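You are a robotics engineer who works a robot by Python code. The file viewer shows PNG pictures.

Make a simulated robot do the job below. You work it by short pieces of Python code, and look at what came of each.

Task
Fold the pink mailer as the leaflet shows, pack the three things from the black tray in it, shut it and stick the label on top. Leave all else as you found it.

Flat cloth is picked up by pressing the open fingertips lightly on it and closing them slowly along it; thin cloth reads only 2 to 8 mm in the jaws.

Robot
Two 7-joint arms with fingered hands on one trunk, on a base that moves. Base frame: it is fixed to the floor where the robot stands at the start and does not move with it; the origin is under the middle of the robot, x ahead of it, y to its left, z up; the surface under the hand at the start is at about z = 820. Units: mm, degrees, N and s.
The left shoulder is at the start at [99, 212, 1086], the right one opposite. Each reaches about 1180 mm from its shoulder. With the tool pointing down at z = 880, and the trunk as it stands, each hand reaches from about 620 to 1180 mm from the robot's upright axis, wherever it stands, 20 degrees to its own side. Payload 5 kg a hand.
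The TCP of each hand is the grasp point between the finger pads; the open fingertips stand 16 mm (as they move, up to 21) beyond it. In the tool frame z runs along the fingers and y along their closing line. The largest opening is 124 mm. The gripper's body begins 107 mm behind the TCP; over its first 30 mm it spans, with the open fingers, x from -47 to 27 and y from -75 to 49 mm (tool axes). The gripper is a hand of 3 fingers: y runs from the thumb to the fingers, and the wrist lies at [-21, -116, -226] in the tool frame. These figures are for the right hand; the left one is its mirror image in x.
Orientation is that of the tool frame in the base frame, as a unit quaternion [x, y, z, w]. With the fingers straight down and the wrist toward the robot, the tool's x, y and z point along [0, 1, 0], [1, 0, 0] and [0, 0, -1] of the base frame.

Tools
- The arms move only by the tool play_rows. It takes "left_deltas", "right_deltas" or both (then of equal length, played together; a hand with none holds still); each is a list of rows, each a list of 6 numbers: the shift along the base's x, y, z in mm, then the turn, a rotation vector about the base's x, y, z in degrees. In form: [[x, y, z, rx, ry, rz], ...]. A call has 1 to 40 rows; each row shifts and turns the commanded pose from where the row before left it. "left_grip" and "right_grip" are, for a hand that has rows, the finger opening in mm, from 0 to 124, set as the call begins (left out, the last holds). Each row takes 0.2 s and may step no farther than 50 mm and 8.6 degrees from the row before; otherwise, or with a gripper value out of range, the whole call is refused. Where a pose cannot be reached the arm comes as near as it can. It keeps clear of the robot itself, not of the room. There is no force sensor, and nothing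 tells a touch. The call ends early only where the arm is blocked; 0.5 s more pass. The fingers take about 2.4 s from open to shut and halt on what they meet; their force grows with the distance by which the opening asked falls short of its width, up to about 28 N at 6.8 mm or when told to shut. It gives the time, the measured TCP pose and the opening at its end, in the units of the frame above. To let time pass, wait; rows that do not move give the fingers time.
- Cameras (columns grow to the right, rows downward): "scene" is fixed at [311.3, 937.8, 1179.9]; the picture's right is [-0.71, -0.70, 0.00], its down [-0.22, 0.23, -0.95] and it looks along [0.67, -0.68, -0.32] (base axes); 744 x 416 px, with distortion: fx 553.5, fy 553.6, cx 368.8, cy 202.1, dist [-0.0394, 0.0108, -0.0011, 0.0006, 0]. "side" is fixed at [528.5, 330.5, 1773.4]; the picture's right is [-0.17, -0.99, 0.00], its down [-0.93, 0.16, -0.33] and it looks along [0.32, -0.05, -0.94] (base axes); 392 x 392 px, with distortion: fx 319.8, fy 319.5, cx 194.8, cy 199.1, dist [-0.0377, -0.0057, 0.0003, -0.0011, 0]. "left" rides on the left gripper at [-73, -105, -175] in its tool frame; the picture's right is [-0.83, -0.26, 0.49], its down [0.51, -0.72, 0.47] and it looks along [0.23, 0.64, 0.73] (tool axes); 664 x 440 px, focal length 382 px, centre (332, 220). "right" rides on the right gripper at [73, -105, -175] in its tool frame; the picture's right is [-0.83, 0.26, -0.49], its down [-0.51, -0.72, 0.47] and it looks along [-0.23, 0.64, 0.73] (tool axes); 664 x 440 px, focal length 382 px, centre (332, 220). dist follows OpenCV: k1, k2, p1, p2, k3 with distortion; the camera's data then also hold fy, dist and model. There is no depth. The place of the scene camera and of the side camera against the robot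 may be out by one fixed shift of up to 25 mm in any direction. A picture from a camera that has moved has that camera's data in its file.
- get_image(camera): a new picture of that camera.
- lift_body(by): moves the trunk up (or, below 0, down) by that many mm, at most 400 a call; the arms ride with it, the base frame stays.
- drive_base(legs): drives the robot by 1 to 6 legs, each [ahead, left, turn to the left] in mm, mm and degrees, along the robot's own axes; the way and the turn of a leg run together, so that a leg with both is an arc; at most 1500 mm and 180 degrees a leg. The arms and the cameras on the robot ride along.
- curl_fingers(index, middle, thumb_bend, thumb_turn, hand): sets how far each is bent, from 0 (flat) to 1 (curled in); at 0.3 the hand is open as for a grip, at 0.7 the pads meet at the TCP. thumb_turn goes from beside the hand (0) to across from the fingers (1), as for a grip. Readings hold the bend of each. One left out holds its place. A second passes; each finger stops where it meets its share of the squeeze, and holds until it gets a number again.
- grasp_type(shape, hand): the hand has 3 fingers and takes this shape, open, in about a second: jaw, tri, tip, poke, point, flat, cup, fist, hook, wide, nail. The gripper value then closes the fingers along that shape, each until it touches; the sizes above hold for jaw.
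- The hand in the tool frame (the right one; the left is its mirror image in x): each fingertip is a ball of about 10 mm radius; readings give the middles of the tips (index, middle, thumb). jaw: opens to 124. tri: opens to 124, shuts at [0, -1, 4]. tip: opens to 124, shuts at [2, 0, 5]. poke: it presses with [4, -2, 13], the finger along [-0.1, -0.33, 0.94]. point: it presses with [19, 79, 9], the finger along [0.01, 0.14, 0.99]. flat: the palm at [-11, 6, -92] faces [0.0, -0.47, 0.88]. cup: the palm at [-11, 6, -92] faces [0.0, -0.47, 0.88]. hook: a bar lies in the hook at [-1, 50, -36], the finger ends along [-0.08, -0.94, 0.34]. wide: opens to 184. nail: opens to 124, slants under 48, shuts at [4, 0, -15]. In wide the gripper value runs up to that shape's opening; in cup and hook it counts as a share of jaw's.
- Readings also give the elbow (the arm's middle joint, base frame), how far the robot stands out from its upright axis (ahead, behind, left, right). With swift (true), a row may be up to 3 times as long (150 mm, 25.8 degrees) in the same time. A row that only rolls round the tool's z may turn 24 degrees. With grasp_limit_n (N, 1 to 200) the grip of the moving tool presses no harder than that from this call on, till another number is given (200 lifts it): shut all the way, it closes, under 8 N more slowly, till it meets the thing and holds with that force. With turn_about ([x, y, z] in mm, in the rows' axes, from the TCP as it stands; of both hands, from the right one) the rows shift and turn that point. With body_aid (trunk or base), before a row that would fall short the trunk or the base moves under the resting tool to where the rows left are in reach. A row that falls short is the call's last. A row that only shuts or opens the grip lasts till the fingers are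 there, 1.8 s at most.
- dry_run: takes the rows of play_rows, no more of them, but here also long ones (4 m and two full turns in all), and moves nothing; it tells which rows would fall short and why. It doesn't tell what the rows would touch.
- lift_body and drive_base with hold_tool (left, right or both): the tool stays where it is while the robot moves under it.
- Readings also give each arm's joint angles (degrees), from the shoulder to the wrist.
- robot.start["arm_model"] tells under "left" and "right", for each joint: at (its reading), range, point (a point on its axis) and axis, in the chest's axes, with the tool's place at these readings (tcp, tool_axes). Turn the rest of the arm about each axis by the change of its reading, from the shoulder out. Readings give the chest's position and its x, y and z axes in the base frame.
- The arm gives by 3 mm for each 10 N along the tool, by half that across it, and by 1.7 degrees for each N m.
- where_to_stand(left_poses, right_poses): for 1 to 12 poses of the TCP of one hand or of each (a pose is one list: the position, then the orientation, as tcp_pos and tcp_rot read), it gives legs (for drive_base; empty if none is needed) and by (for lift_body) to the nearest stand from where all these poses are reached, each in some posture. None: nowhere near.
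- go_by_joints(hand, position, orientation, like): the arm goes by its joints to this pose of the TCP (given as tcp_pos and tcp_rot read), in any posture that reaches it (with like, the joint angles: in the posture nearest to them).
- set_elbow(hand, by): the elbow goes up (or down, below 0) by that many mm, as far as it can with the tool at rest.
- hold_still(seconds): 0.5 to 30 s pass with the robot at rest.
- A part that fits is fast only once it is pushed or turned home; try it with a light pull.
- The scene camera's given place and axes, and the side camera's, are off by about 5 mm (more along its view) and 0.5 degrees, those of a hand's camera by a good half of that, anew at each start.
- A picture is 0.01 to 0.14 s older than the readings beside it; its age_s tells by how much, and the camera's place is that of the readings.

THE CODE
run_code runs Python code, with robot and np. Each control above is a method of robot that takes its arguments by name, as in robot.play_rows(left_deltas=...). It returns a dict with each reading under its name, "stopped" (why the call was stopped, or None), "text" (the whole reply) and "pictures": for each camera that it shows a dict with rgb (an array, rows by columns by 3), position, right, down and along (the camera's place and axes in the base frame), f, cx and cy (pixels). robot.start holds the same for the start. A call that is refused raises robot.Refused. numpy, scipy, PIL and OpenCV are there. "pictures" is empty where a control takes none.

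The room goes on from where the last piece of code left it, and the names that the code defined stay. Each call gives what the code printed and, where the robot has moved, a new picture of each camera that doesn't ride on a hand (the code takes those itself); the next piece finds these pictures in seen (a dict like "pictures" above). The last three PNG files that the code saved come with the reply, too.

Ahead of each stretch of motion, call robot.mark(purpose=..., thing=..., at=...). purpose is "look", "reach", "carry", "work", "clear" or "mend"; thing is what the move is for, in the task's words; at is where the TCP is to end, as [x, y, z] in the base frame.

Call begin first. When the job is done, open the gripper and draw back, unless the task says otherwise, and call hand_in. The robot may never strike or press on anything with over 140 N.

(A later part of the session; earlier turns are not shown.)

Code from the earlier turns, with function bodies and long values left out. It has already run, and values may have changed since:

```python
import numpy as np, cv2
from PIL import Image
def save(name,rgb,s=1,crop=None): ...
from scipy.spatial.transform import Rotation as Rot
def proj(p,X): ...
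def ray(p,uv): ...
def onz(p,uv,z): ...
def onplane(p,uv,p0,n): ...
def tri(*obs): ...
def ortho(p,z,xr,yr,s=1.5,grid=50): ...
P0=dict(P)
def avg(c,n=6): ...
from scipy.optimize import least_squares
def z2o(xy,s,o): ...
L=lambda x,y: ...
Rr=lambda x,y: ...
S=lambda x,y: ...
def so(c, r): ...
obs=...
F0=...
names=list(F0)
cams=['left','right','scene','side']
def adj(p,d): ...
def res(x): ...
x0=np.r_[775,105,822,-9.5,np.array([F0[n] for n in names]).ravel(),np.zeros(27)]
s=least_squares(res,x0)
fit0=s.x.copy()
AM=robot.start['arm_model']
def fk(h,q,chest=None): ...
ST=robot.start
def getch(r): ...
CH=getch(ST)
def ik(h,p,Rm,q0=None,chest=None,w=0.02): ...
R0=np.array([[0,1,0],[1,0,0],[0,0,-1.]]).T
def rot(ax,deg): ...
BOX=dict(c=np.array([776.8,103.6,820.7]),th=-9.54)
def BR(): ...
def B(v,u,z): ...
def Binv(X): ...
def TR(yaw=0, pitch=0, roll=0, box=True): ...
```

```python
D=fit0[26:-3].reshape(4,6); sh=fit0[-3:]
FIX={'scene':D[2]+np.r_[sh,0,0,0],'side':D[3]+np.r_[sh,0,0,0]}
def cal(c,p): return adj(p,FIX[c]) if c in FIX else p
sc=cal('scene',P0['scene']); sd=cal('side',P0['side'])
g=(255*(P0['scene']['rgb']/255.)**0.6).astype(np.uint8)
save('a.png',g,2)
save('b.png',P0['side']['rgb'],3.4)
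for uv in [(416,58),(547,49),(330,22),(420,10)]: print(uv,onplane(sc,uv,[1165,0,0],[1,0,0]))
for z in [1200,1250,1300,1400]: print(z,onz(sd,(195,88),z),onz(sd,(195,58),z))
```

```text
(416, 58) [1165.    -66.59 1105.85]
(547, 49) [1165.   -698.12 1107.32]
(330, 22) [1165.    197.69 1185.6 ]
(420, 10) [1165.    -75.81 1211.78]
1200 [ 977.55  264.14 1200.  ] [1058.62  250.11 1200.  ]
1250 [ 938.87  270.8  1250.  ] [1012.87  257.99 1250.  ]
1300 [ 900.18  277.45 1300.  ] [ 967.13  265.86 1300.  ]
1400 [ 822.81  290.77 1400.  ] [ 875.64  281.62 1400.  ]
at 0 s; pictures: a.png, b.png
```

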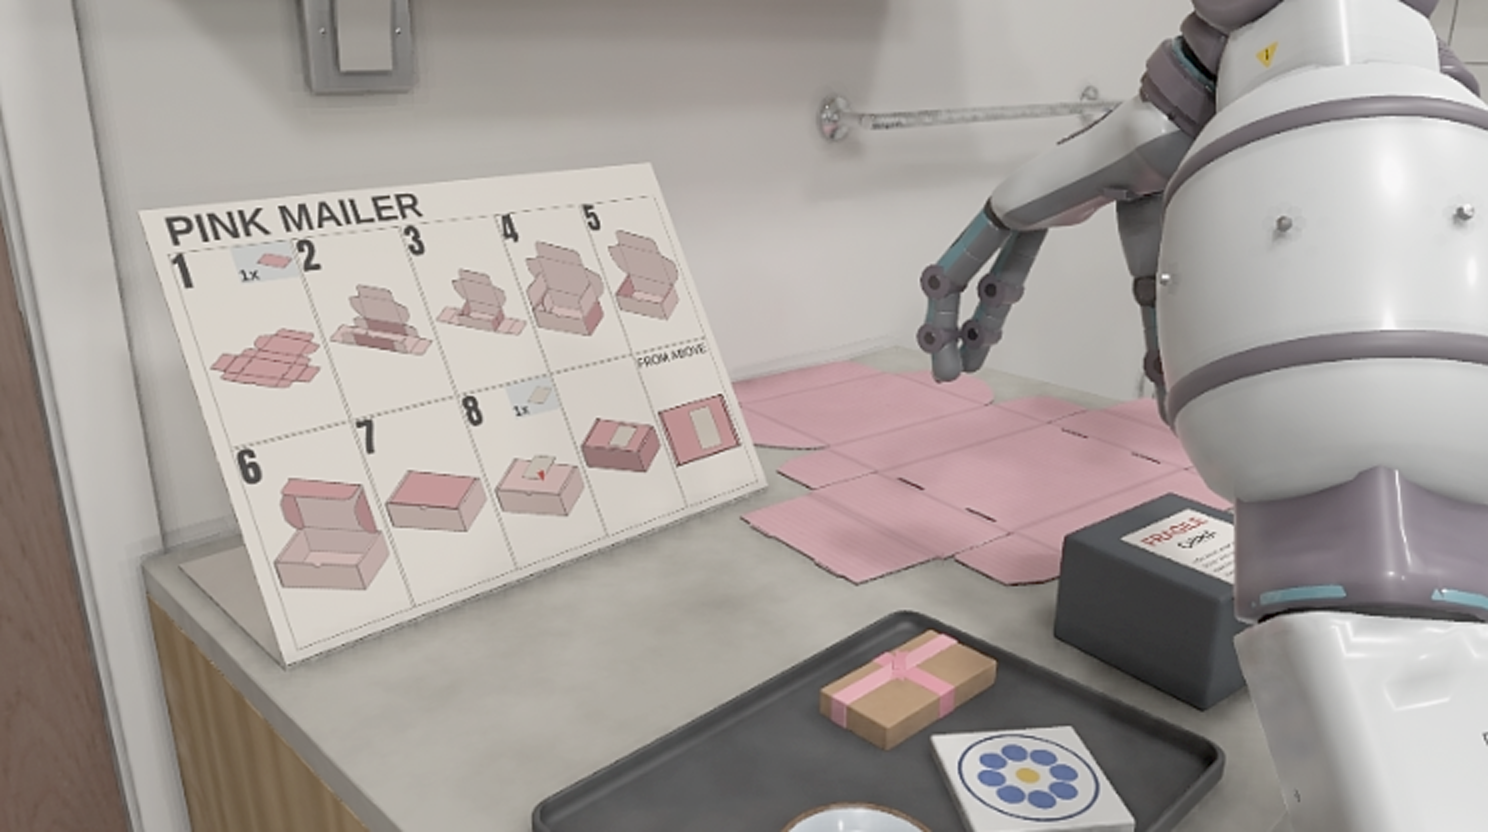

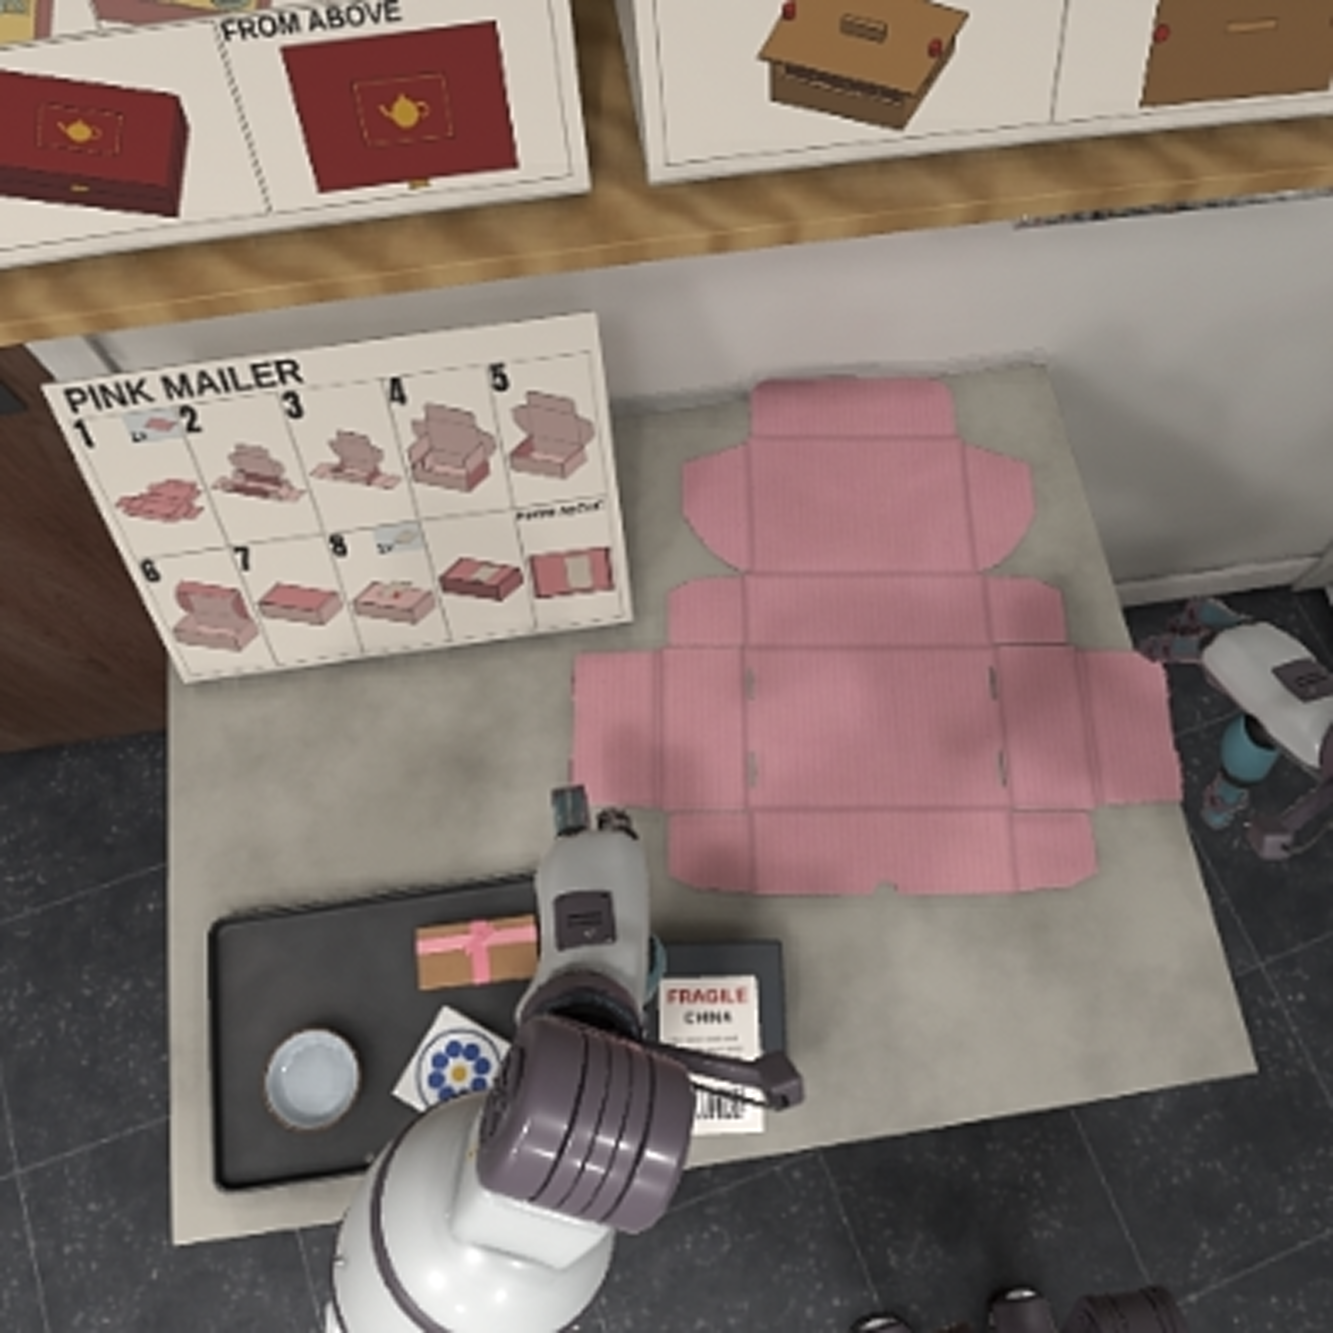

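```python
from scipy.spatial.transform import Slerp
CMD={h:(np.array(ST[h+'_tcp_pos'],float),Rot.from_quat(ST[h+'_tcp_rot']).as_matrix()) for h in ['left','right']}
def meas(h,r=None):
    r=r or ST; return np.array(r[h+'_tcp_pos'],float),Rot.from_quat(r[h+'_tcp_rot']).as_matrix()
def upd(r,quiet=False):
    global ST,CH
    ST={**ST,**r}; CH=getch(ST)
    if r.get('stopped'): print('STOPPED',r['stopped'])
    if not quiet: show()
    return r
def tips(h):
    p,Rm=meas(h); return np.array([p+Rm@np.array(t) for t in ST[h+'_fingertips']])
def show():
    print('t',ST['time_s'])
    for h in ['left','right']:
        p,Rm=meas(h); e=np.degrees(Rot.from_matrix(Rm@CMD[h][1].T).as_rotvec())
        print(h,'box',Binv(p).round(1),'err',((p-CMD[h][0])@BR()).round(1),e.round(1),'w',ST[h+'_grip_width'],'tips',Binv(tips(h)).round(1).tolist(),'elb',ST[h+'_elbow'],'q',np.round(ST[h+'_joint angles']).tolist())
def resample(start,wps,step,astep):
    P_=[start]+list(wps); d=[0]
    for a,b in zip(P_[:-1],P_[1:]):
        d.append(d[-1]+max(np.linalg.norm(b[0]-a[0])/step,np.degrees(Rot.from_matrix(b[1]@a[1].T).magnitude())/astep,1e-6))
    return P_,np.array(d)
def rows_for(h,wps,n,step,astep,ease=True):
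    P_,d=resample(CMD[h],wps,step,astep)
    t=np.arange(1,n+1)/n
    if ease and n>3:
        w=np.ones(n); w[0]=.6; w[-1]=.45; w[-2]=.85; t=np.cumsum(w)/w.sum()
    s_=np.clip(t*d[-1],0,d[-1]); pos=np.array([np.interp(s_,d,[p[0][k] for p in P_]) for k in range(3)]).T
    Rs=Slerp(d,Rot.from_matrix([p[1] for p in P_]))(s_).as_matrix()
    return list(zip(pos,Rs))
def todeltas(h,poses):
    rows=[]; p0,R0_=CMD[h]
    for p,Rm in poses:
        rows.append([float(v) for v in np.r_[p-p0,np.degrees(Rot.from_matrix(Rm@R0_.T).as_rotvec())]]); p0,R0_=p,Rm
    return rows
def play(poses,grips={},dry=False,quiet=False,**kw):
    a={h+'_deltas':todeltas(h,ps) for h,ps in poses.items()}
    if dry:
        r=robot.dry_run(**a); print(r['text'][:900]); return r
    a.update({h+'_grip':g for h,g in grips.items() if g is not None}); a.update(kw)
    r=robot.play_rows(**a)
    for h,ps in poses.items(): CMD[h]=ps[-1]
    upd(r,quiet)
    if r.get('stopped'): print(r['text'][:700]); raise RuntimeError('stopped')
    return r
def move(left=None,right=None,lg=None,rg=None,step=40,astep=7.5,n=None,dry=False,ease=True,pad=0,quiet=False,**kw):
    W={h:(w if isinstance(w,list) else [w]) for h,w in [('left',left),('right',right)] if w is not None}
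    if n is None:
        m=max(resample(CMD[h],w,step,astep)[1][-1] for h,w in W.items()); n=max(1,int(np.ceil(m+(1.1 if ease and m>3 else 0))))
    poses={h:rows_for(h,w,n,step,astep,ease) for h,w in W.items()}
    for h in poses: poses[h]+= [poses[h][-1]]*pad
    return play(poses,{'left':lg,'right':rg},dry,quiet,**kw)
def pic(c,n=1): return cal(c,avg(c,n))
robot.mark(purpose='reach',thing='pink mailer',at=[620,90,850])
r=upd(robot.lift_body(by=220,hold_tool='both')); print(r['text'])
r=upd(robot.grasp_type(shape='nail',hand='right')); print(r['right_fingertips'],r['right_bend'])
save('r.png',pic('right')['rgb'],2)
```

```text
t 4.0
left box [-195.3  227.1  175.3] err [-0.   0.3 -1.1] [-0.   0.2 -0. ] w 123.9 tips [[-123.7, 229.3, 171.3], [-128.1, 254.6, 169.5], [-266.8, 215.3, 173.1]] elb [169.2, 557.8, 993.7] q [35.0, 46.0, -3.0, 125.0, 40.0, -91.0, 26.0]
right box [ -35.3 -237.   108.7] err [-0.   0.1 -0.4] [0. 0. 0.] w 123.6 tips [[33.7, -217.1, 104.4], [38.3, -240.7, 103.6], [-105.5, -248.6, 106.0]] elb [325.6, -469.0, 1003.3] q [59.0, 35.0, -44.0, 114.0, 26.0, -89.0, 49.0]
time_s: 4.0
left_tcp_pos: [621.8, 359.9, 996.0]
left_tcp_rot: [0.707, 0.708, -0.001, -0.001]
left_grip_width: 123.9
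left_shape: jaw
left_bend: [0.3, 0.3, 0.3, 0.97]
left_fingertips: [[-9.8, 71.0, 3.8], [15.9, 70.9, 5.6], [0.3, -72.4, 2.4]]
left_joint angles: [34.8, 46.3, -3.3, 124.7, 40.1, -91.0, 26.4]
left_elbow: [169.2, 557.8, 993.7]
right_tcp_pos: [702.7, -124.3, 929.4]
right_tcp_rot: [0.707, 0.707, 0.0, -0.001]
right_grip_width: 123.6
right_shape: jaw
right_bend: [0.3, 0.3, 0.3, 0.97]
right_fingertips: [[8.2, 71.4, 4.2], [-15.8, 72.0, 5.0], [0.2, -71.1, 2.8]]
right_joint angles: [58.6, 35.2, -43.8, 114.3, 25.6, -89.3, 48.8]
right_elbow: [325.6, -469.0, 1003.3]
trunk travel left (down, up): [-495.0, 68.0]
robot x, y, heading: [2.8, -0.7, 0.2]
stands out: [799.0, 260.0, 652.0, 560.0]
chest position: [33.4, 0.0, 1312.5]
chest axes: [[0.9371, 0.0, -0.3491], [0.0, 1.0, 0.0], [0.3491, 0.0, 0.9371]]
t 4.9
left box [-195.5  227.   175.8] err [-0.2  0.3 -0.6] [0. 0. 0.] w 123.9 tips [[-123.9, 229.2, 172.0], [-128.3, 254.6, 170.2], [-267.0, 215.2, 173.4]] elb [169.2, 557.8, 993.7] q [35.0, 46.0, -3.0, 125.0, 40.0, -91.0, 26.0]
right box [ -35.5 -235.8  109.3] err [-0.2  1.3  0.2] [0. 0. 0.] w 116.7 tips [[34.2, -224.2, 106.8], [-37.8, -250.1, 160.5], [-105.7, -247.4, 106.6]] elb [325.6, -469.0, 1003.3] q [59.0, 35.0, -44.0, 114.0, 26.0, -89.0, 49.0]
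[[-0.1, 70.7, 2.4], [-13.6, -4.7, -51.2], [0.2, -71.1, 2.8]] [0.31, 0.9, 0.3, 0.97]
at 5 s; pictures: scene, side, r.png
```

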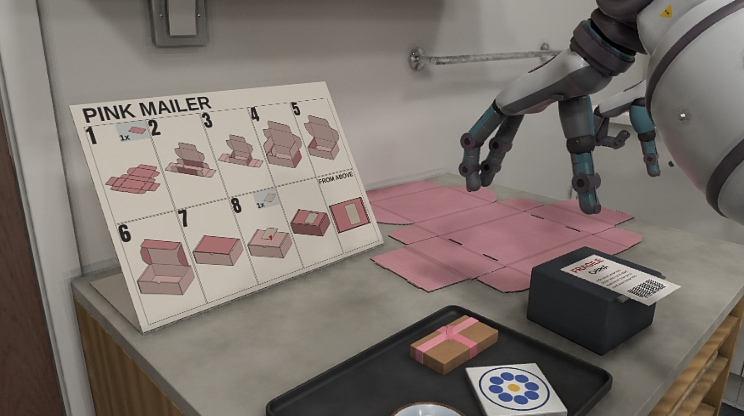

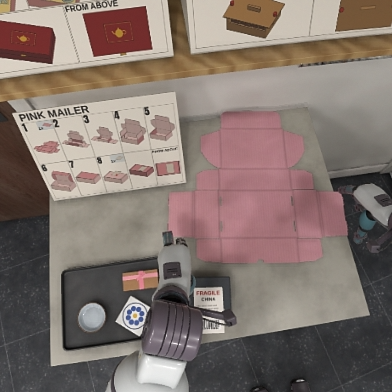

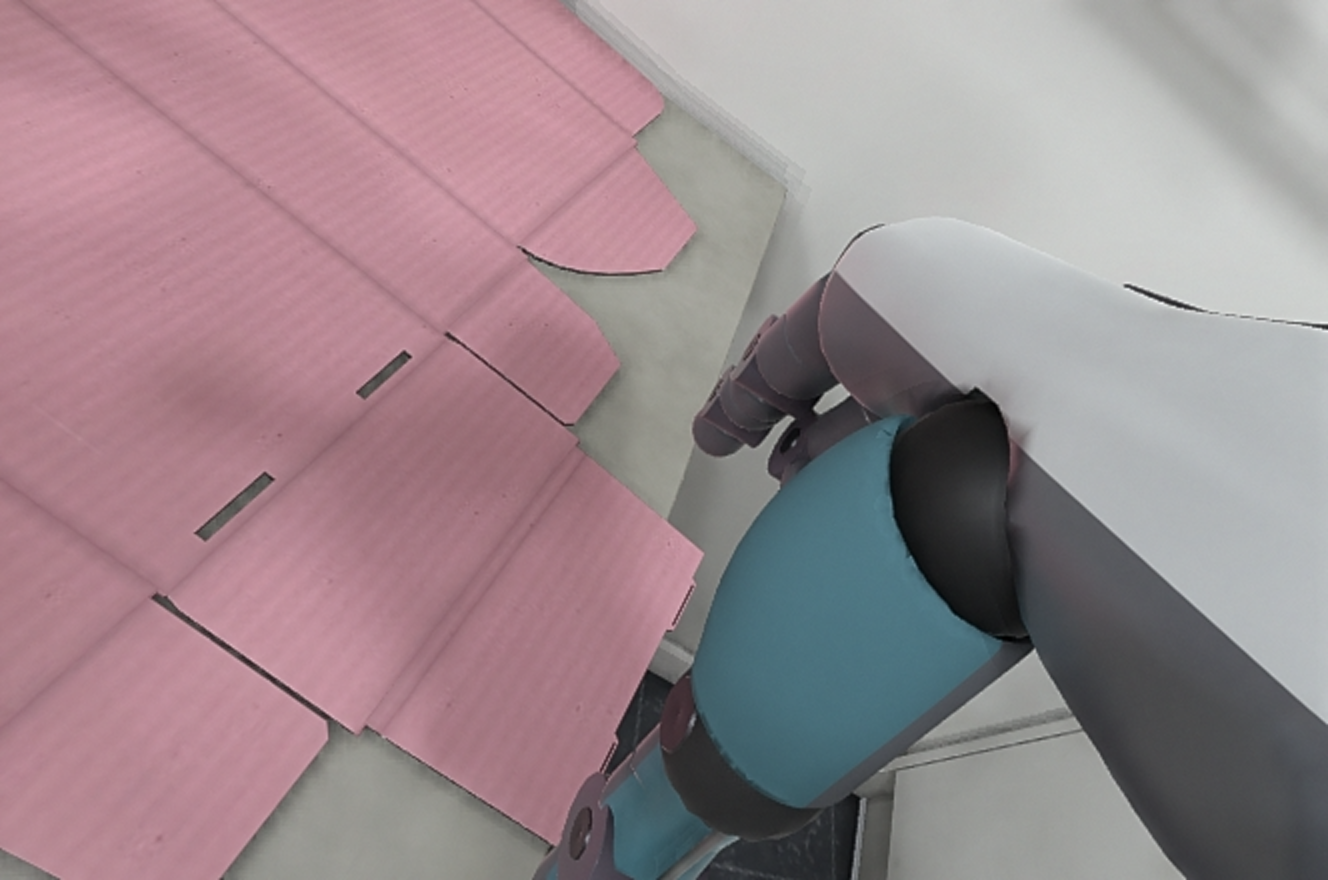

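```python
P1={c:pic(c,4) for c in ['scene','side']}
robot.mark(purpose='reach',thing='pink mailer',at=B(-158,-65,35).round().tolist())
lw=[(B(-70,120,130),TR(-40,6)),(B(12,55,32),TR(-80,10))]
rw=[(B(-120,-130,90),TR(4,5)),(B(-158,-65,35),TR(0,10))]
move(lw,rw,dry=True)
move(lw,rw,lg=0,rg=36)
print(ST['right_fingertips'],ST['right_bend'],ST['left_fingertips'])
pl,pr=pic('left',3),pic('right',3)
save('l.png',pl['rgb'],2);save('r.png',pr['rgb'],2)
```

```text
every row is in reach
left fingertips at the last pose, as now bent (base frame): [[789.0, 85.0, 861.0], [814.0, 85.0, 860.0], [797.0, 226.0, 838.0]]
right fingertips at the last pose, as now bent (base frame): [[680.0, 54.0, 865.0], [595.0, 56.0, 911.0], [541.0, 78.0, 841.0]]
t 11.6
left box [12.4 55.  33.1] err [0.4 0.  1.1] [-0.1  0.1 -0.1] w 33.6 tips [[9.0, 28.9, 32.4], [31.1, 34.6, 31.3], [7.7, 83.7, 23.1]] elb [385.2, 392.7, 1013.4] q [65.0, 24.0, -29.0, 65.0, 83.0, -86.0, -74.0]
right box [-159.9  -64.9   35.8] err [-1.9  0.1  0.8] [-0.   0.2  0. ] w 36.8 tips [[-135.0, -60.3, 55.5], [-173.3, -77.1, 91.8], [-191.4, -61.7, 47.1]] elb [312.7, -325.9, 920.8] q [52.0, 18.0, -62.0, 116.0, -8.0, -100.0, 69.0]
[[4.6, 27.9, -15.2], [-12.3, -3.7, -57.5], [3.2, -29.1, -16.5]] [0.7, 0.93, 0.5, 1.0] [[-7.8, 24.6, 5.1], [15.0, 22.7, 5.8], [0.4, -30.4, 4.7]]
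at 12 s; pictures: scene, side, l.png, r.png
```

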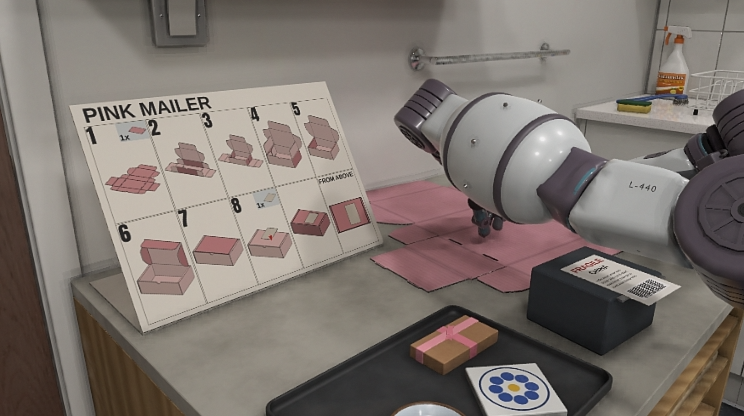

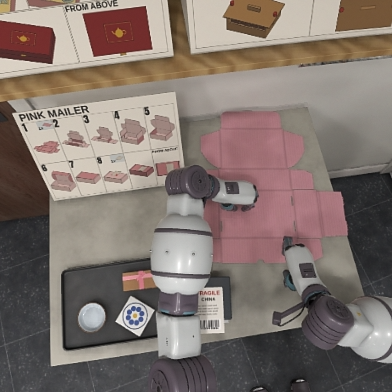

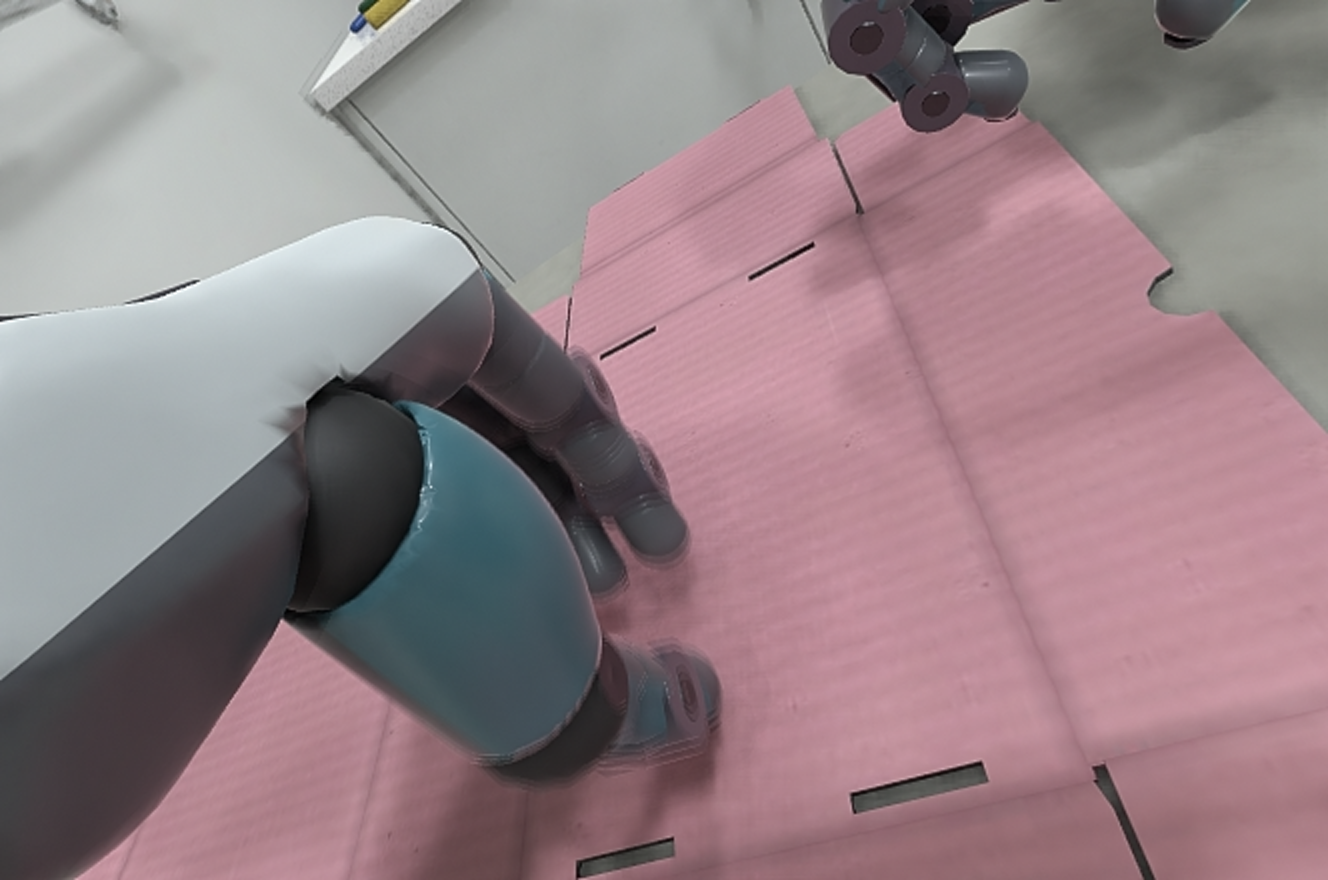

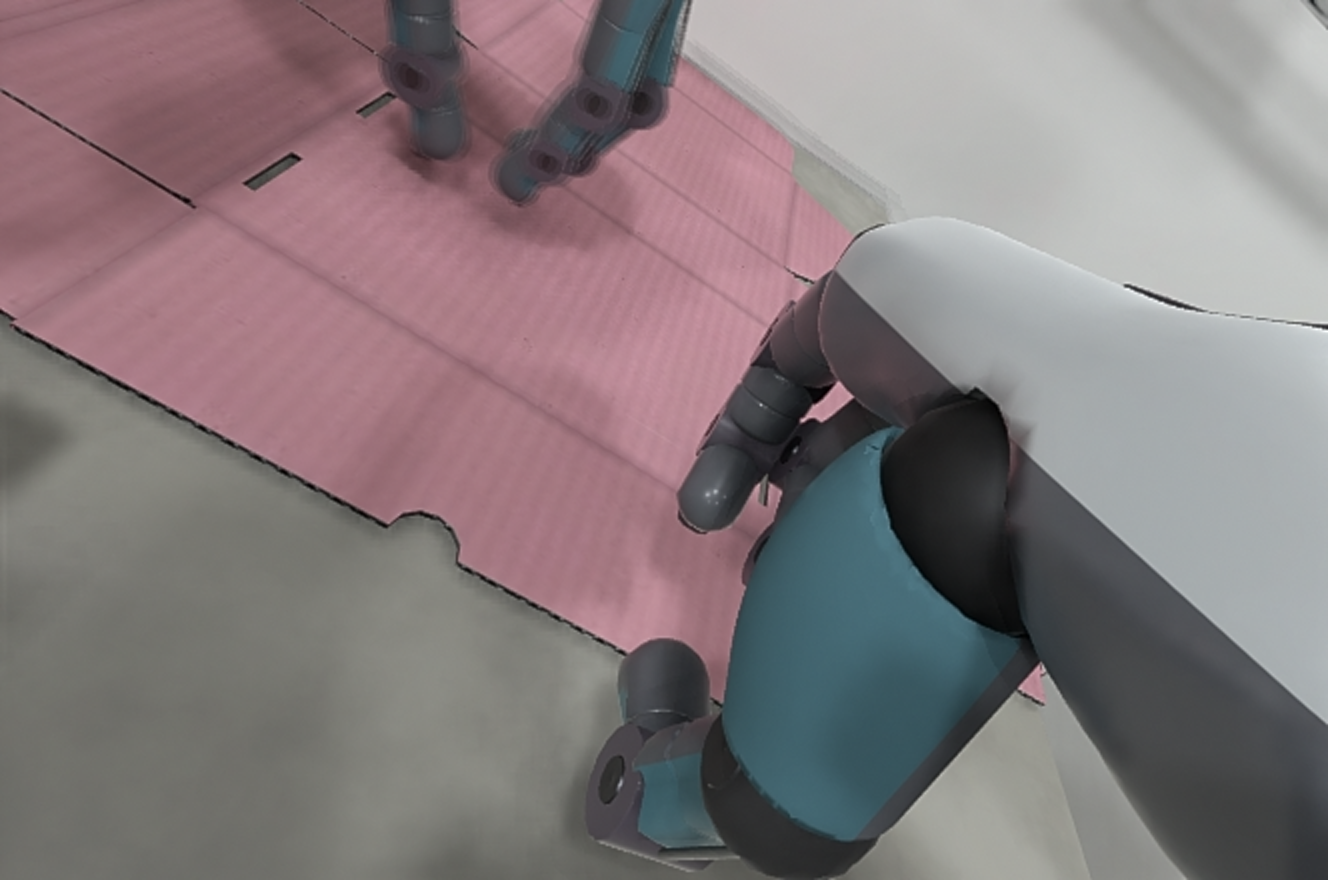

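```python
r=robot.get_image(camera='left'); print(r.keys())
upd(r)
pl,pr=pic('left',5),pic('right',5)
g=(255*(pl['rgb']/255.)**0.6).astype(np.uint8)
save('a.png',g,5,(395,0,664,110))
def orthoB(p,z,vr,ur,s=3,grid=20,lines=()):
    vs=np.arange(vr[1],vr[0],-1/s); us=np.arange(ur[1],ur[0],-1/s)
    U,V=np.meshgrid(us,vs); X=BOX['c']+np.stack([V,U,np.full_like(V,z)],-1)@BR().T
    uv=proj(p,X).astype(np.float32); im=np.ascontiguousarray(cv2.remap(p['rgb'],uv[...,0],uv[...,1],cv2.INTER_CUBIC)); ov=im.copy()
    for v in range(int(np.ceil(vr[0]/grid)*grid),int(vr[1]),grid):
        r=int(round((vr[1]-v)*s)); cv2.line(ov,(0,r),(im.shape[1],r),(0,255,255),1)
        for k in (im,ov): cv2.putText(k,str(v),(2,r-2),0,0.4,(255,255,0),1)
    for u in range(int(np.ceil(ur[0]/grid)*grid),int(ur[1]),grid):
        c=int(round((ur[1]-u)*s)); cv2.line(ov,(c,0),(c,im.shape[0]),(0,255,255),1)
        for k in (im,ov): cv2.putText(k,str(u),(c+2,12),0,0.4,(255,255,0),1)
    return cv2.addWeighted(im,0.75,ov,0.25,0)
a=orthoB(pl,2,(-180,100),(-200,160),3); b=orthoB(pr,2,(-180,100),(-200,160),3)
save('b.png',a); save('c.png',b)
print(proj(pl,tips('right')),proj(pl,tips('left')),proj(pr,tips('right')),proj(pr,tips('left')))
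P2={'left':pl,'right':pr}; ST2=dict(ST)
```

```text
dict_keys(['stopped', 'text', 'taken', 'pictures'])
t 11.6
left box [12.4 55.  33.1] err [0.4 0.  1.1] [-0.1  0.1 -0.1] w 33.6 tips [[9.0, 28.9, 32.4], [31.1, 34.6, 31.3], [7.7, 83.7, 23.1]] elb [385.2, 392.7, 1013.4] q [65.0, 24.0, -29.0, 65.0, 83.0, -86.0, -74.0]
right box [-159.9  -64.9   35.8] err [-1.9  0.1  0.8] [-0.   0.2  0. ] w 36.8 tips [[-135.0, -60.3, 55.5], [-173.3, -77.1, 91.8], [-191.4, -61.7, 47.1]] elb [312.7, -325.9, 920.8] q [52.0, 18.0, -62.0, 116.0, -8.0, -100.0, 69.0]
[[513.78  37.49]
 [559.85 -75.35]
 [619.97  -6.83]] [[331.87 261.16]
 [302.26 282.  ]
 [346.24 353.8 ]] [[355.24 247.21]
 [421.51 280.78]
 [332.   340.6 ]] [[274.64  91.52]
 [275.84  79.18]
 [210.97  61.63]]
at 12 s; pictures: a.png, b.png, c.png
```

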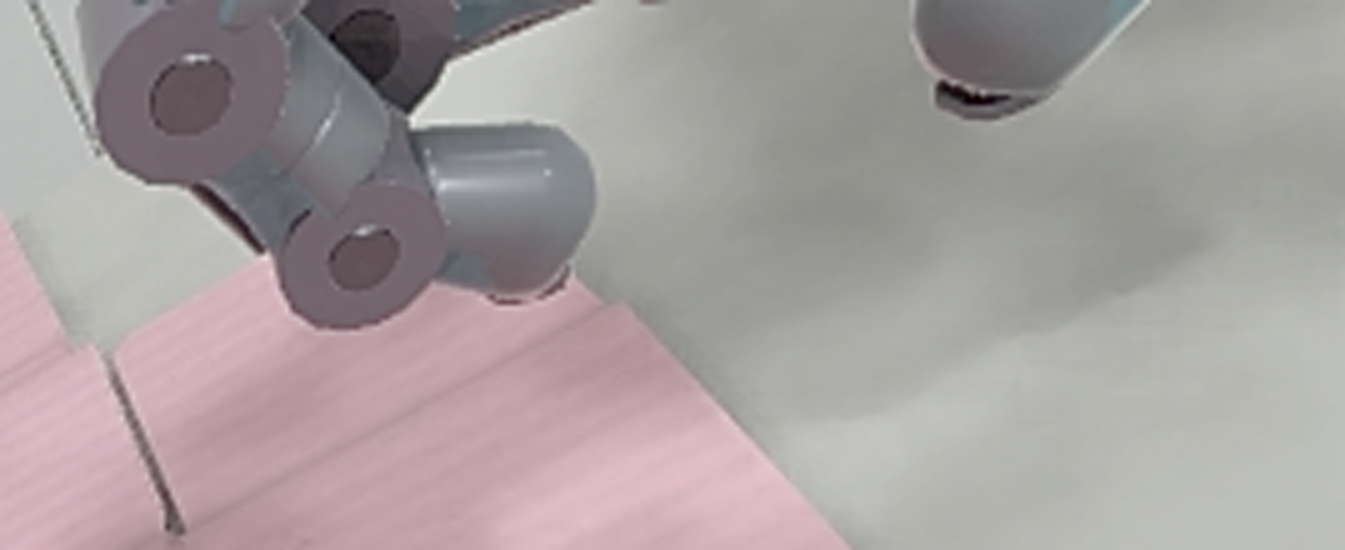

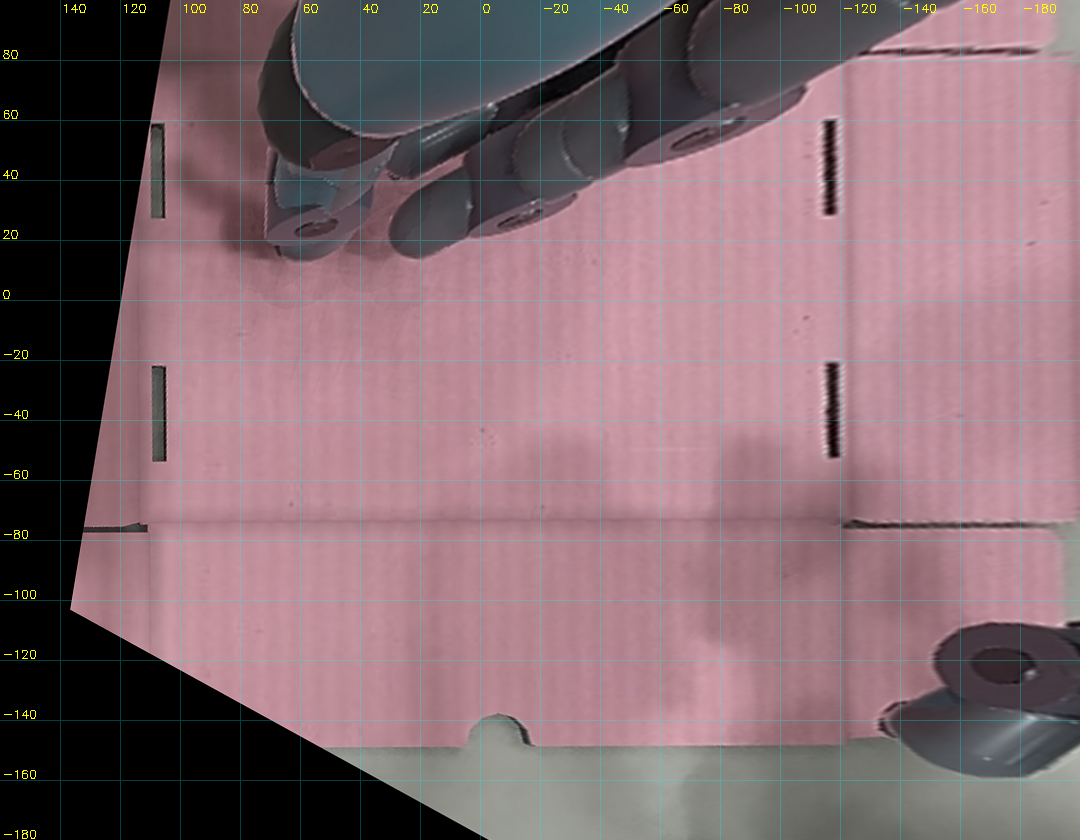

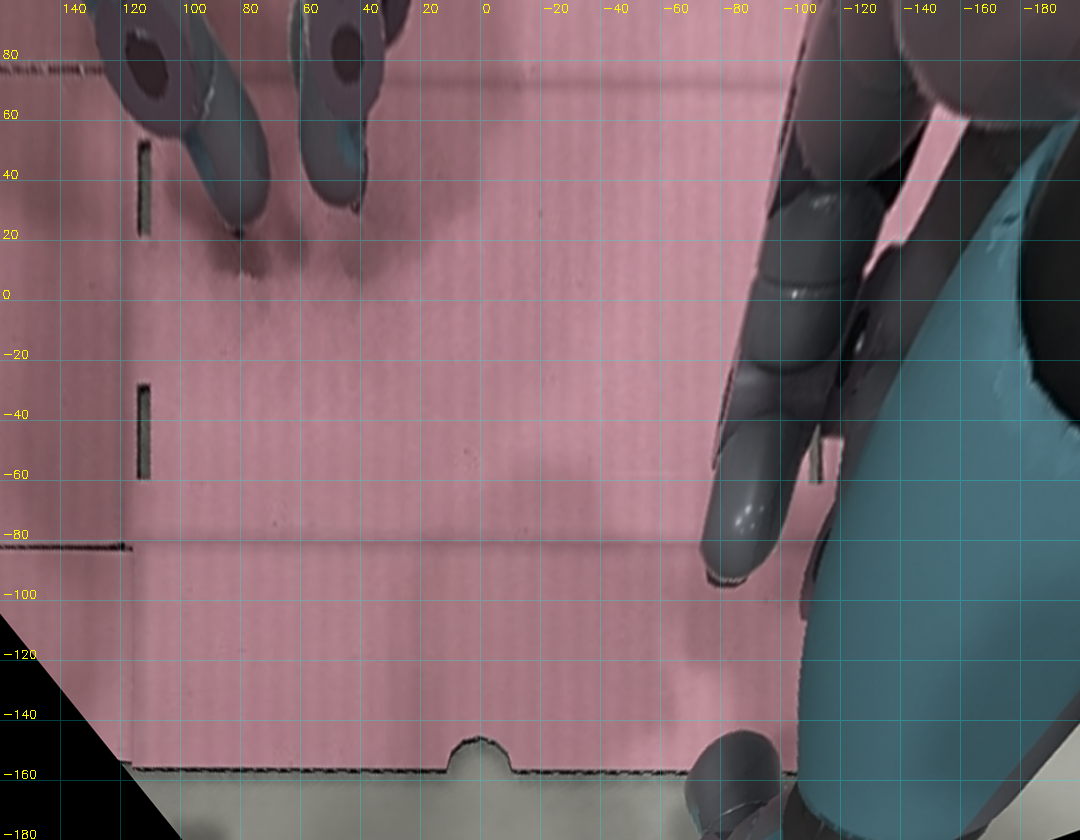

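```python
print(r['taken'],r['text'])
upd(robot.hold_still(seconds=0.5)); print(ST['right_fingertips'],ST['right_bend'],ST['left_fingertips'])
pl,pr=pic('left',5),pic('right',5)
P2={'left':pl,'right':pr}; ST2=dict(ST)
def drawtips(p,im=None,s=1,o=(0,0)):
    im=im.copy()
    for h in ['left','right']:
        for t in tips(h):
            uv=proj(p,t); d=(t-p['position'])@p['along']
            if d>0: cv2.circle(im,tuple(int(round(((uv[k]-o[k]+.5)*s-.5))) for k in range(2)),int(10*p['f']/d*s),(0,255,0),1)
    return im
def view(name,p,s=2,crop=None,gam=0.75,tp=True,segs=None):
    im=(255*(p['rgb']/255.)**gam).astype(np.uint8); o=(0,0)
    if crop: im=im[crop[1]:crop[3],crop[0]:crop[2]]; o=crop[:2]
    im=cv2.resize(im,None,fx=s,fy=s,interpolation=cv2.INTER_CUBIC)
    if tp: im=drawtips(p,im,s,o)
    if segs is not None:
        for a,b in segs:
            pts=np.linspace(a,b,6); uv=proj(p,pts)
            if (uv[:,0]<-5000).any(): continue
            q=((uv-o+.5)*s-.5); cv2.polylines(im,[np.round(q*16).astype(np.int32)],False,(0,255,255),1,cv2.LINE_AA,4)
    Image.fromarray(im).save(name)
view('l.png',pl,3,(220,0,664,440));view('r.png',pr,3,(0,0,480,440))
```

```text
taken
t 12.8
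left box [12.4 55.  33.1] err [0.4 0.  1.1] [ 0.   0.2 -0. ] w 0.0 tips [[5.4, 47.6, 28.2], [28.3, 50.7, 29.2], [10.6, 64.5, 28.5]] elb [385.2, 392.7, 1013.4] q [65.0, 24.0, -29.0, 66.0, 82.0, -86.0, -74.0]
right box [-159.8  -64.9   35.8] err [-1.8  0.1  0.8] [-0.   0.2  0. ] w 36.8 tips [[-134.9, -60.2, 55.5], [-173.2, -77.1, 91.8], [-191.3, -61.7, 47.1]] elb [313.2, -326.3, 923.4] q [52.0, 18.0, -62.0, 116.0, -8.0, -100.0, 69.0]
[[4.6, 27.9, -15.2], [-12.3, -3.7, -57.5], [3.2, -29.1, -16.5]] [0.7, 0.93, 0.5, 1.0] [[-8.1, 5.1, 5.9], [15.0, 6.2, 5.0], [-0.1, -10.3, 2.9]]
at 13 s; pictures: scene, side, l.png, r.png
```

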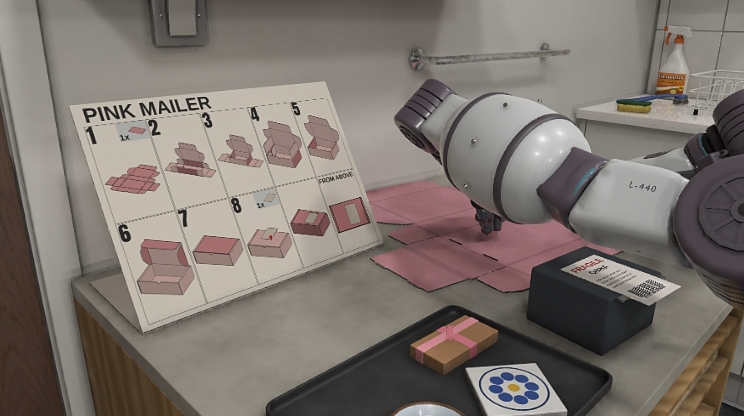

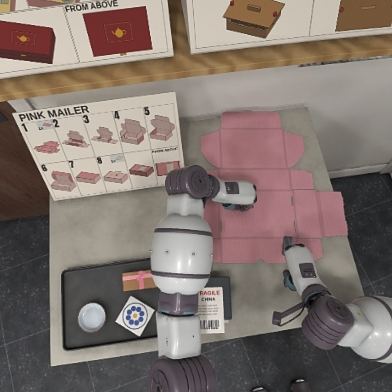

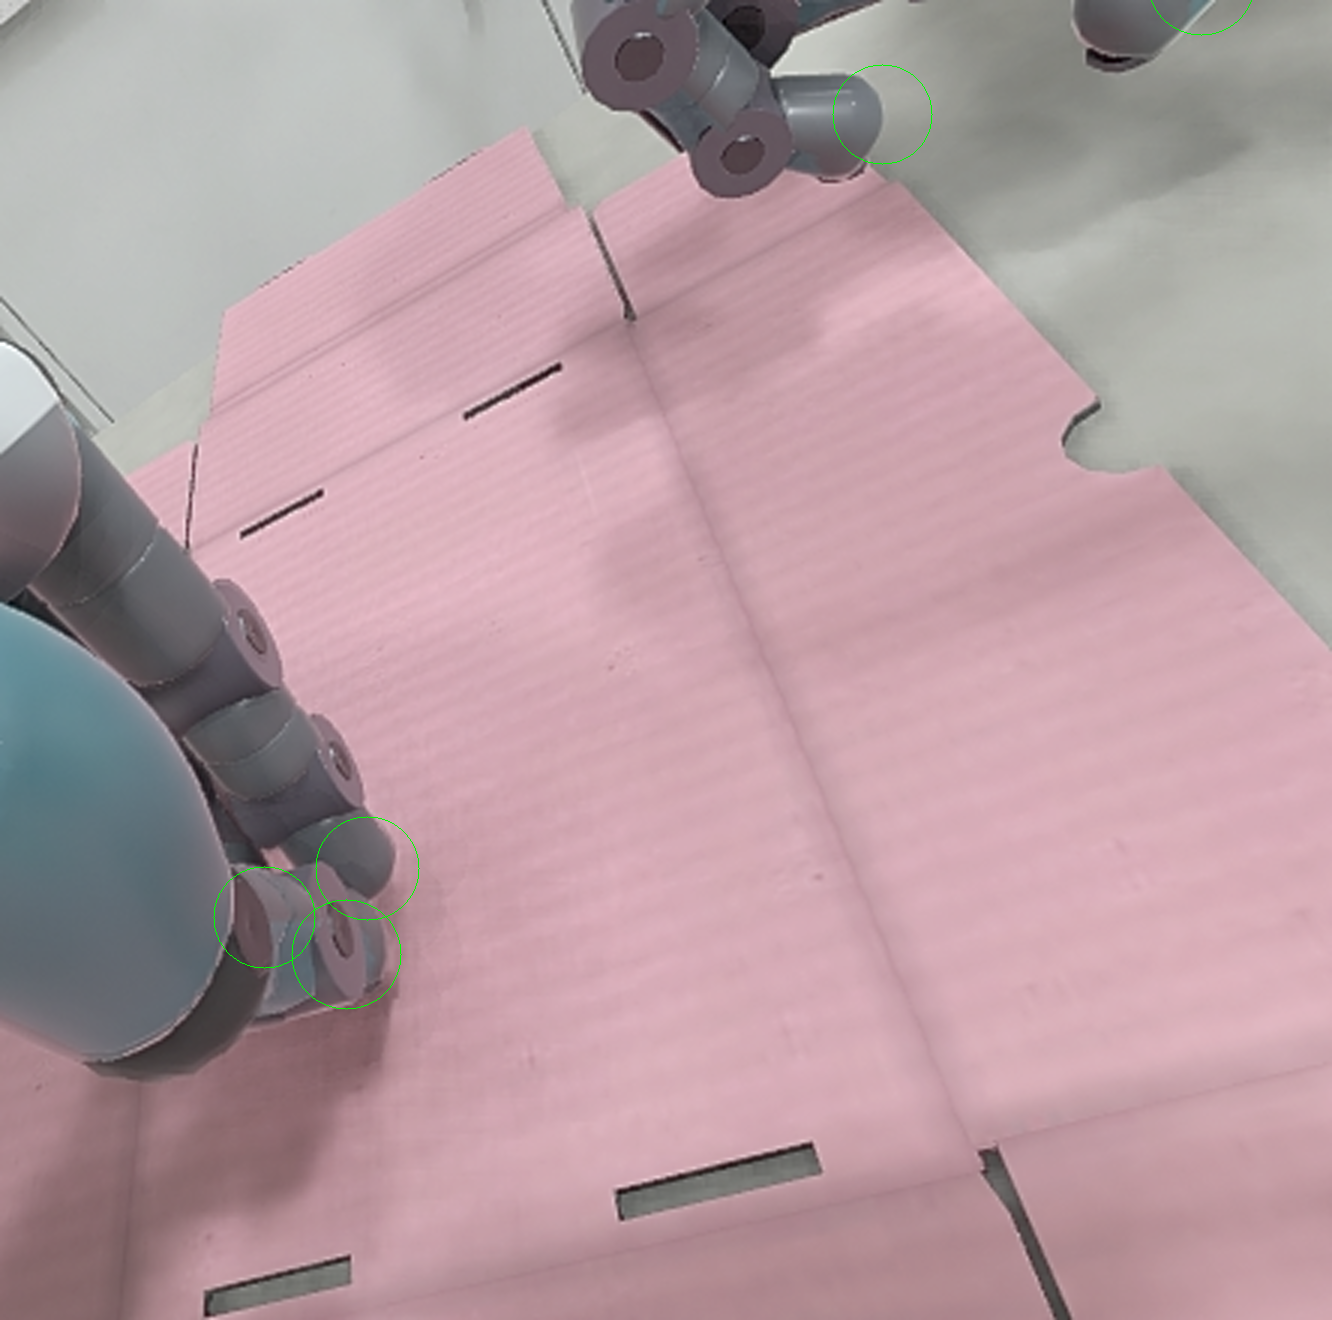

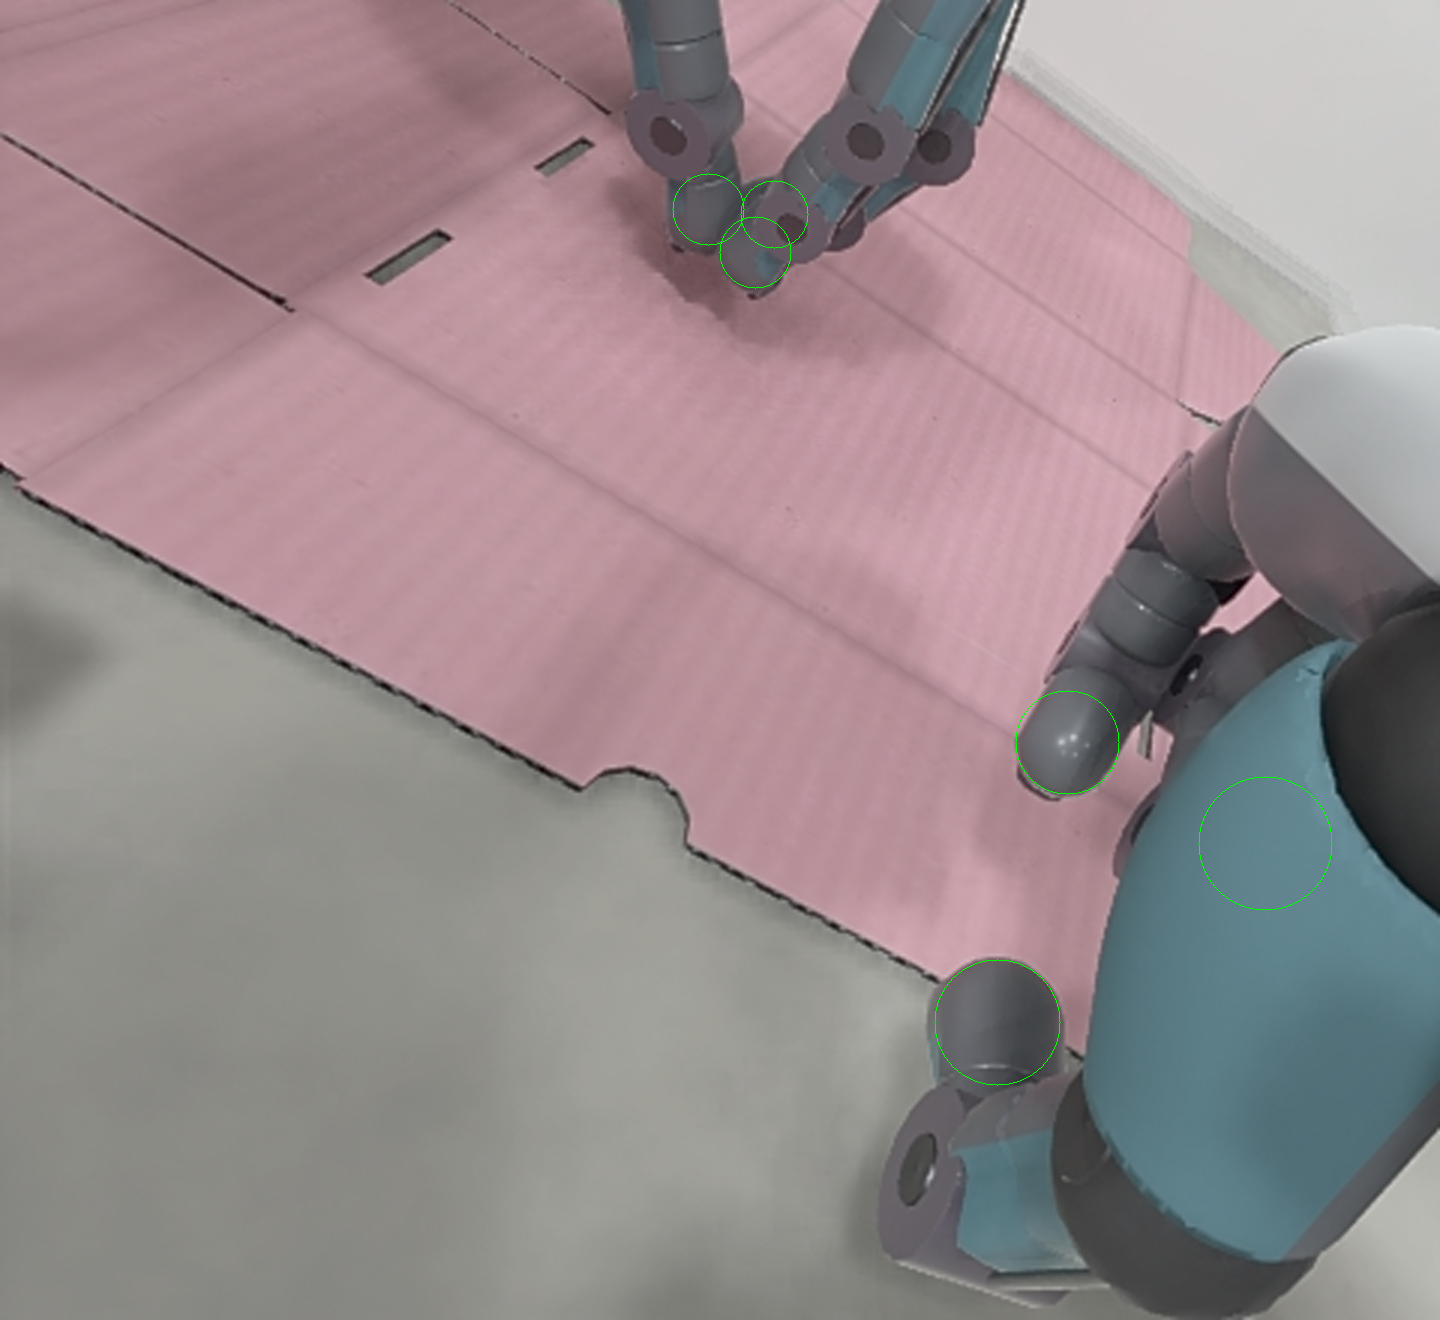

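```python
L2=lambda x,y:z2o((x,y),3,(220,0)); R2=lambda x,y:z2o((x,y),3,(0,0))
obs2=[('l2','slot',1,-1,L2(718,1182)),('l2','slot',1,1,L2(278,1286)),('l2','slot',-1,-1,L2(512,391)),('l2','slot',-1,1,L2(282,513)),('l2','no',-1,1,L2(1101,403)),('l2','no',1,1,L2(1166,466)),('l2','fw',-1,1,L2(904,184)),
('l2','inn',-1,-1,L2(526,128)),('l2','inn',-1,1,L2(225,313)),('l2','out',-1,-1,L2(582,207)),('l2','cor',-1,-1,L2(630,322)),
('r2','slot',1,-1,R2(409,257)),('r2','slot',1,1,R2(564,157)),('r2','cor',1,-1,R2(293,309)),('r2','fw',1,1,R2(17,486)),('r2','no',1,1,R2(581,787)),('r2','no',-1,1,R2(686,845))]
tl,tr_=tips('left'),tips('right')
tobs=[('l2',tr_[0],L2(832,126),2),('l2',tr_[2],L2(1122,8),3),('l2',tl[0],L2(343,850),2),('l2',tl[2],L2(333,945),2),('r2',tr_[0],R2(1068,742),1),('r2',tr_[2],R2(996,1021),1),('r2',tl[0],R2(755,256),1.5),('r2',tl[2],R2(703,213),1.5)]
F0['no']=(10.5,-152); names=list(F0); nf=len(names)
def adjc(p,d): # error in the camera's own axes
    A=np.array([p['right'],p['down'],p['along']]).T
    return adj(p,np.r_[A@d[:3],A@d[3:]])
def cams_(x):
    D=x[4+2*nf:4+2*nf+48].reshape(8,6); sh=x[-3:]
    return {'left':adjc(P0['left'],D[0]+D[4]),'l2':adjc(P2['left'],D[0]+D[5]),'right':adjc(P0['right'],D[1]+D[6]),'r2':adjc(P2['right'],D[1]+D[7]),
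     'scene':adj(P0['scene'],D[2]+np.r_[sh,0,0,0]),'side':adj(P0['side'],D[3]+np.r_[sh,0,0,0])},D,sh
def res2(x):
    cx,cy,cz,th=x[:4]; th=np.radians(th); V=np.array([np.cos(th),np.sin(th),0]);U=np.array([-np.sin(th),np.cos(th),0])
    F=x[4:4+2*nf].reshape(-1,2); Q,D,sh=cams_(x); r=[]
    for c,n,su,sv,uv in obs+obs2:
        f=F[names.index(n)]; X=np.array([cx,cy,cz])+U*su*f[0]+V*sv*f[1]
        r+=list((proj(Q[c],X)-uv)/0.5)
    for c,X,uv,sg in tobs: r+=list((proj(Q[c],X)-uv)/sg)
    r+=list((D[:2]/[2.5,2.5,2.5,.35,.35,.35]).ravel())+list((D[2:4]/[4,4,4,.4,.4,.4]).ravel())+list((D[4:]/[.6,.6,.6,.08,.08,.08]).ravel())+list(sh/12)+[(cz-822)/3]
    return np.array(r)
x0=np.r_[fit0[:4],np.array([F0[n] for n in names]).ravel(),np.zeros(51)]
s=least_squares(res2,x0,loss='soft_l1'); print(s.x[:4],np.sqrt(np.mean(s.fun**2)))
for n,f in zip(names,s.x[4:4+2*nf].reshape(-1,2)): print(n,f)
Q,D,sh=cams_(s.x); print(D,sh); print(np.sqrt(np.diag(np.linalg.inv(s.jac.T@s.jac)))[:4])
for c,X,uv,sg in tobs: print(c,proj(Q[c],X)-uv)
fit1=s.x.copy()
```

```text
[774.8  103.29 821.63  -9.64] 0.745633327347139
slot [112.66  40.89]
inn [274.64  71.04]
out [194.66  78.33]
fw [ 115.62 -153.04]
w1 [174.29 273.02]
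w2 [174.32 219.54]
lh [109.53 155.01]
e1 [188.14 134.81]
e2 [162.89 147.09]
lt [103.28 306.62]
cor [116.76  78.72]
no [  11.22 -153.32]
[[ 1.84  2.35 -6.03  0.06  0.12  0.31]
 [-0.25  0.86  0.81  0.21  0.19 -0.04]
 [-0.11  2.3   6.53 -0.21  0.05 -0.  ]
 [ 0.2  -1.08 -4.32  0.05  0.18 -0.31]
 [-0.73  1.09  0.22 -0.07 -0.1   0.06]
 [ 1.37 -0.61 -0.42  0.08  0.13 -0.04]
 [ 0.04  0.06 -0.   -0.01  0.01 -0.  ]
 [-0.05 -0.01  0.05  0.02 -0.01  0.  ]] [ 0.81 12.37  4.58]
[0.84 0.64 0.81 0.15]
l2 [ 3.31 -1.12]
l2 [ 8.14 -4.69]
l2 [0.8  1.81]
l2 [-2.86 -2.07]
r2 [-1.08  0.16]
r2 [-0.37  0.77]
r2 [-0.81 -1.04]
r2 [ 0.75 -1.37]
at 13 s; pictures: none, as the robot has not moved
```

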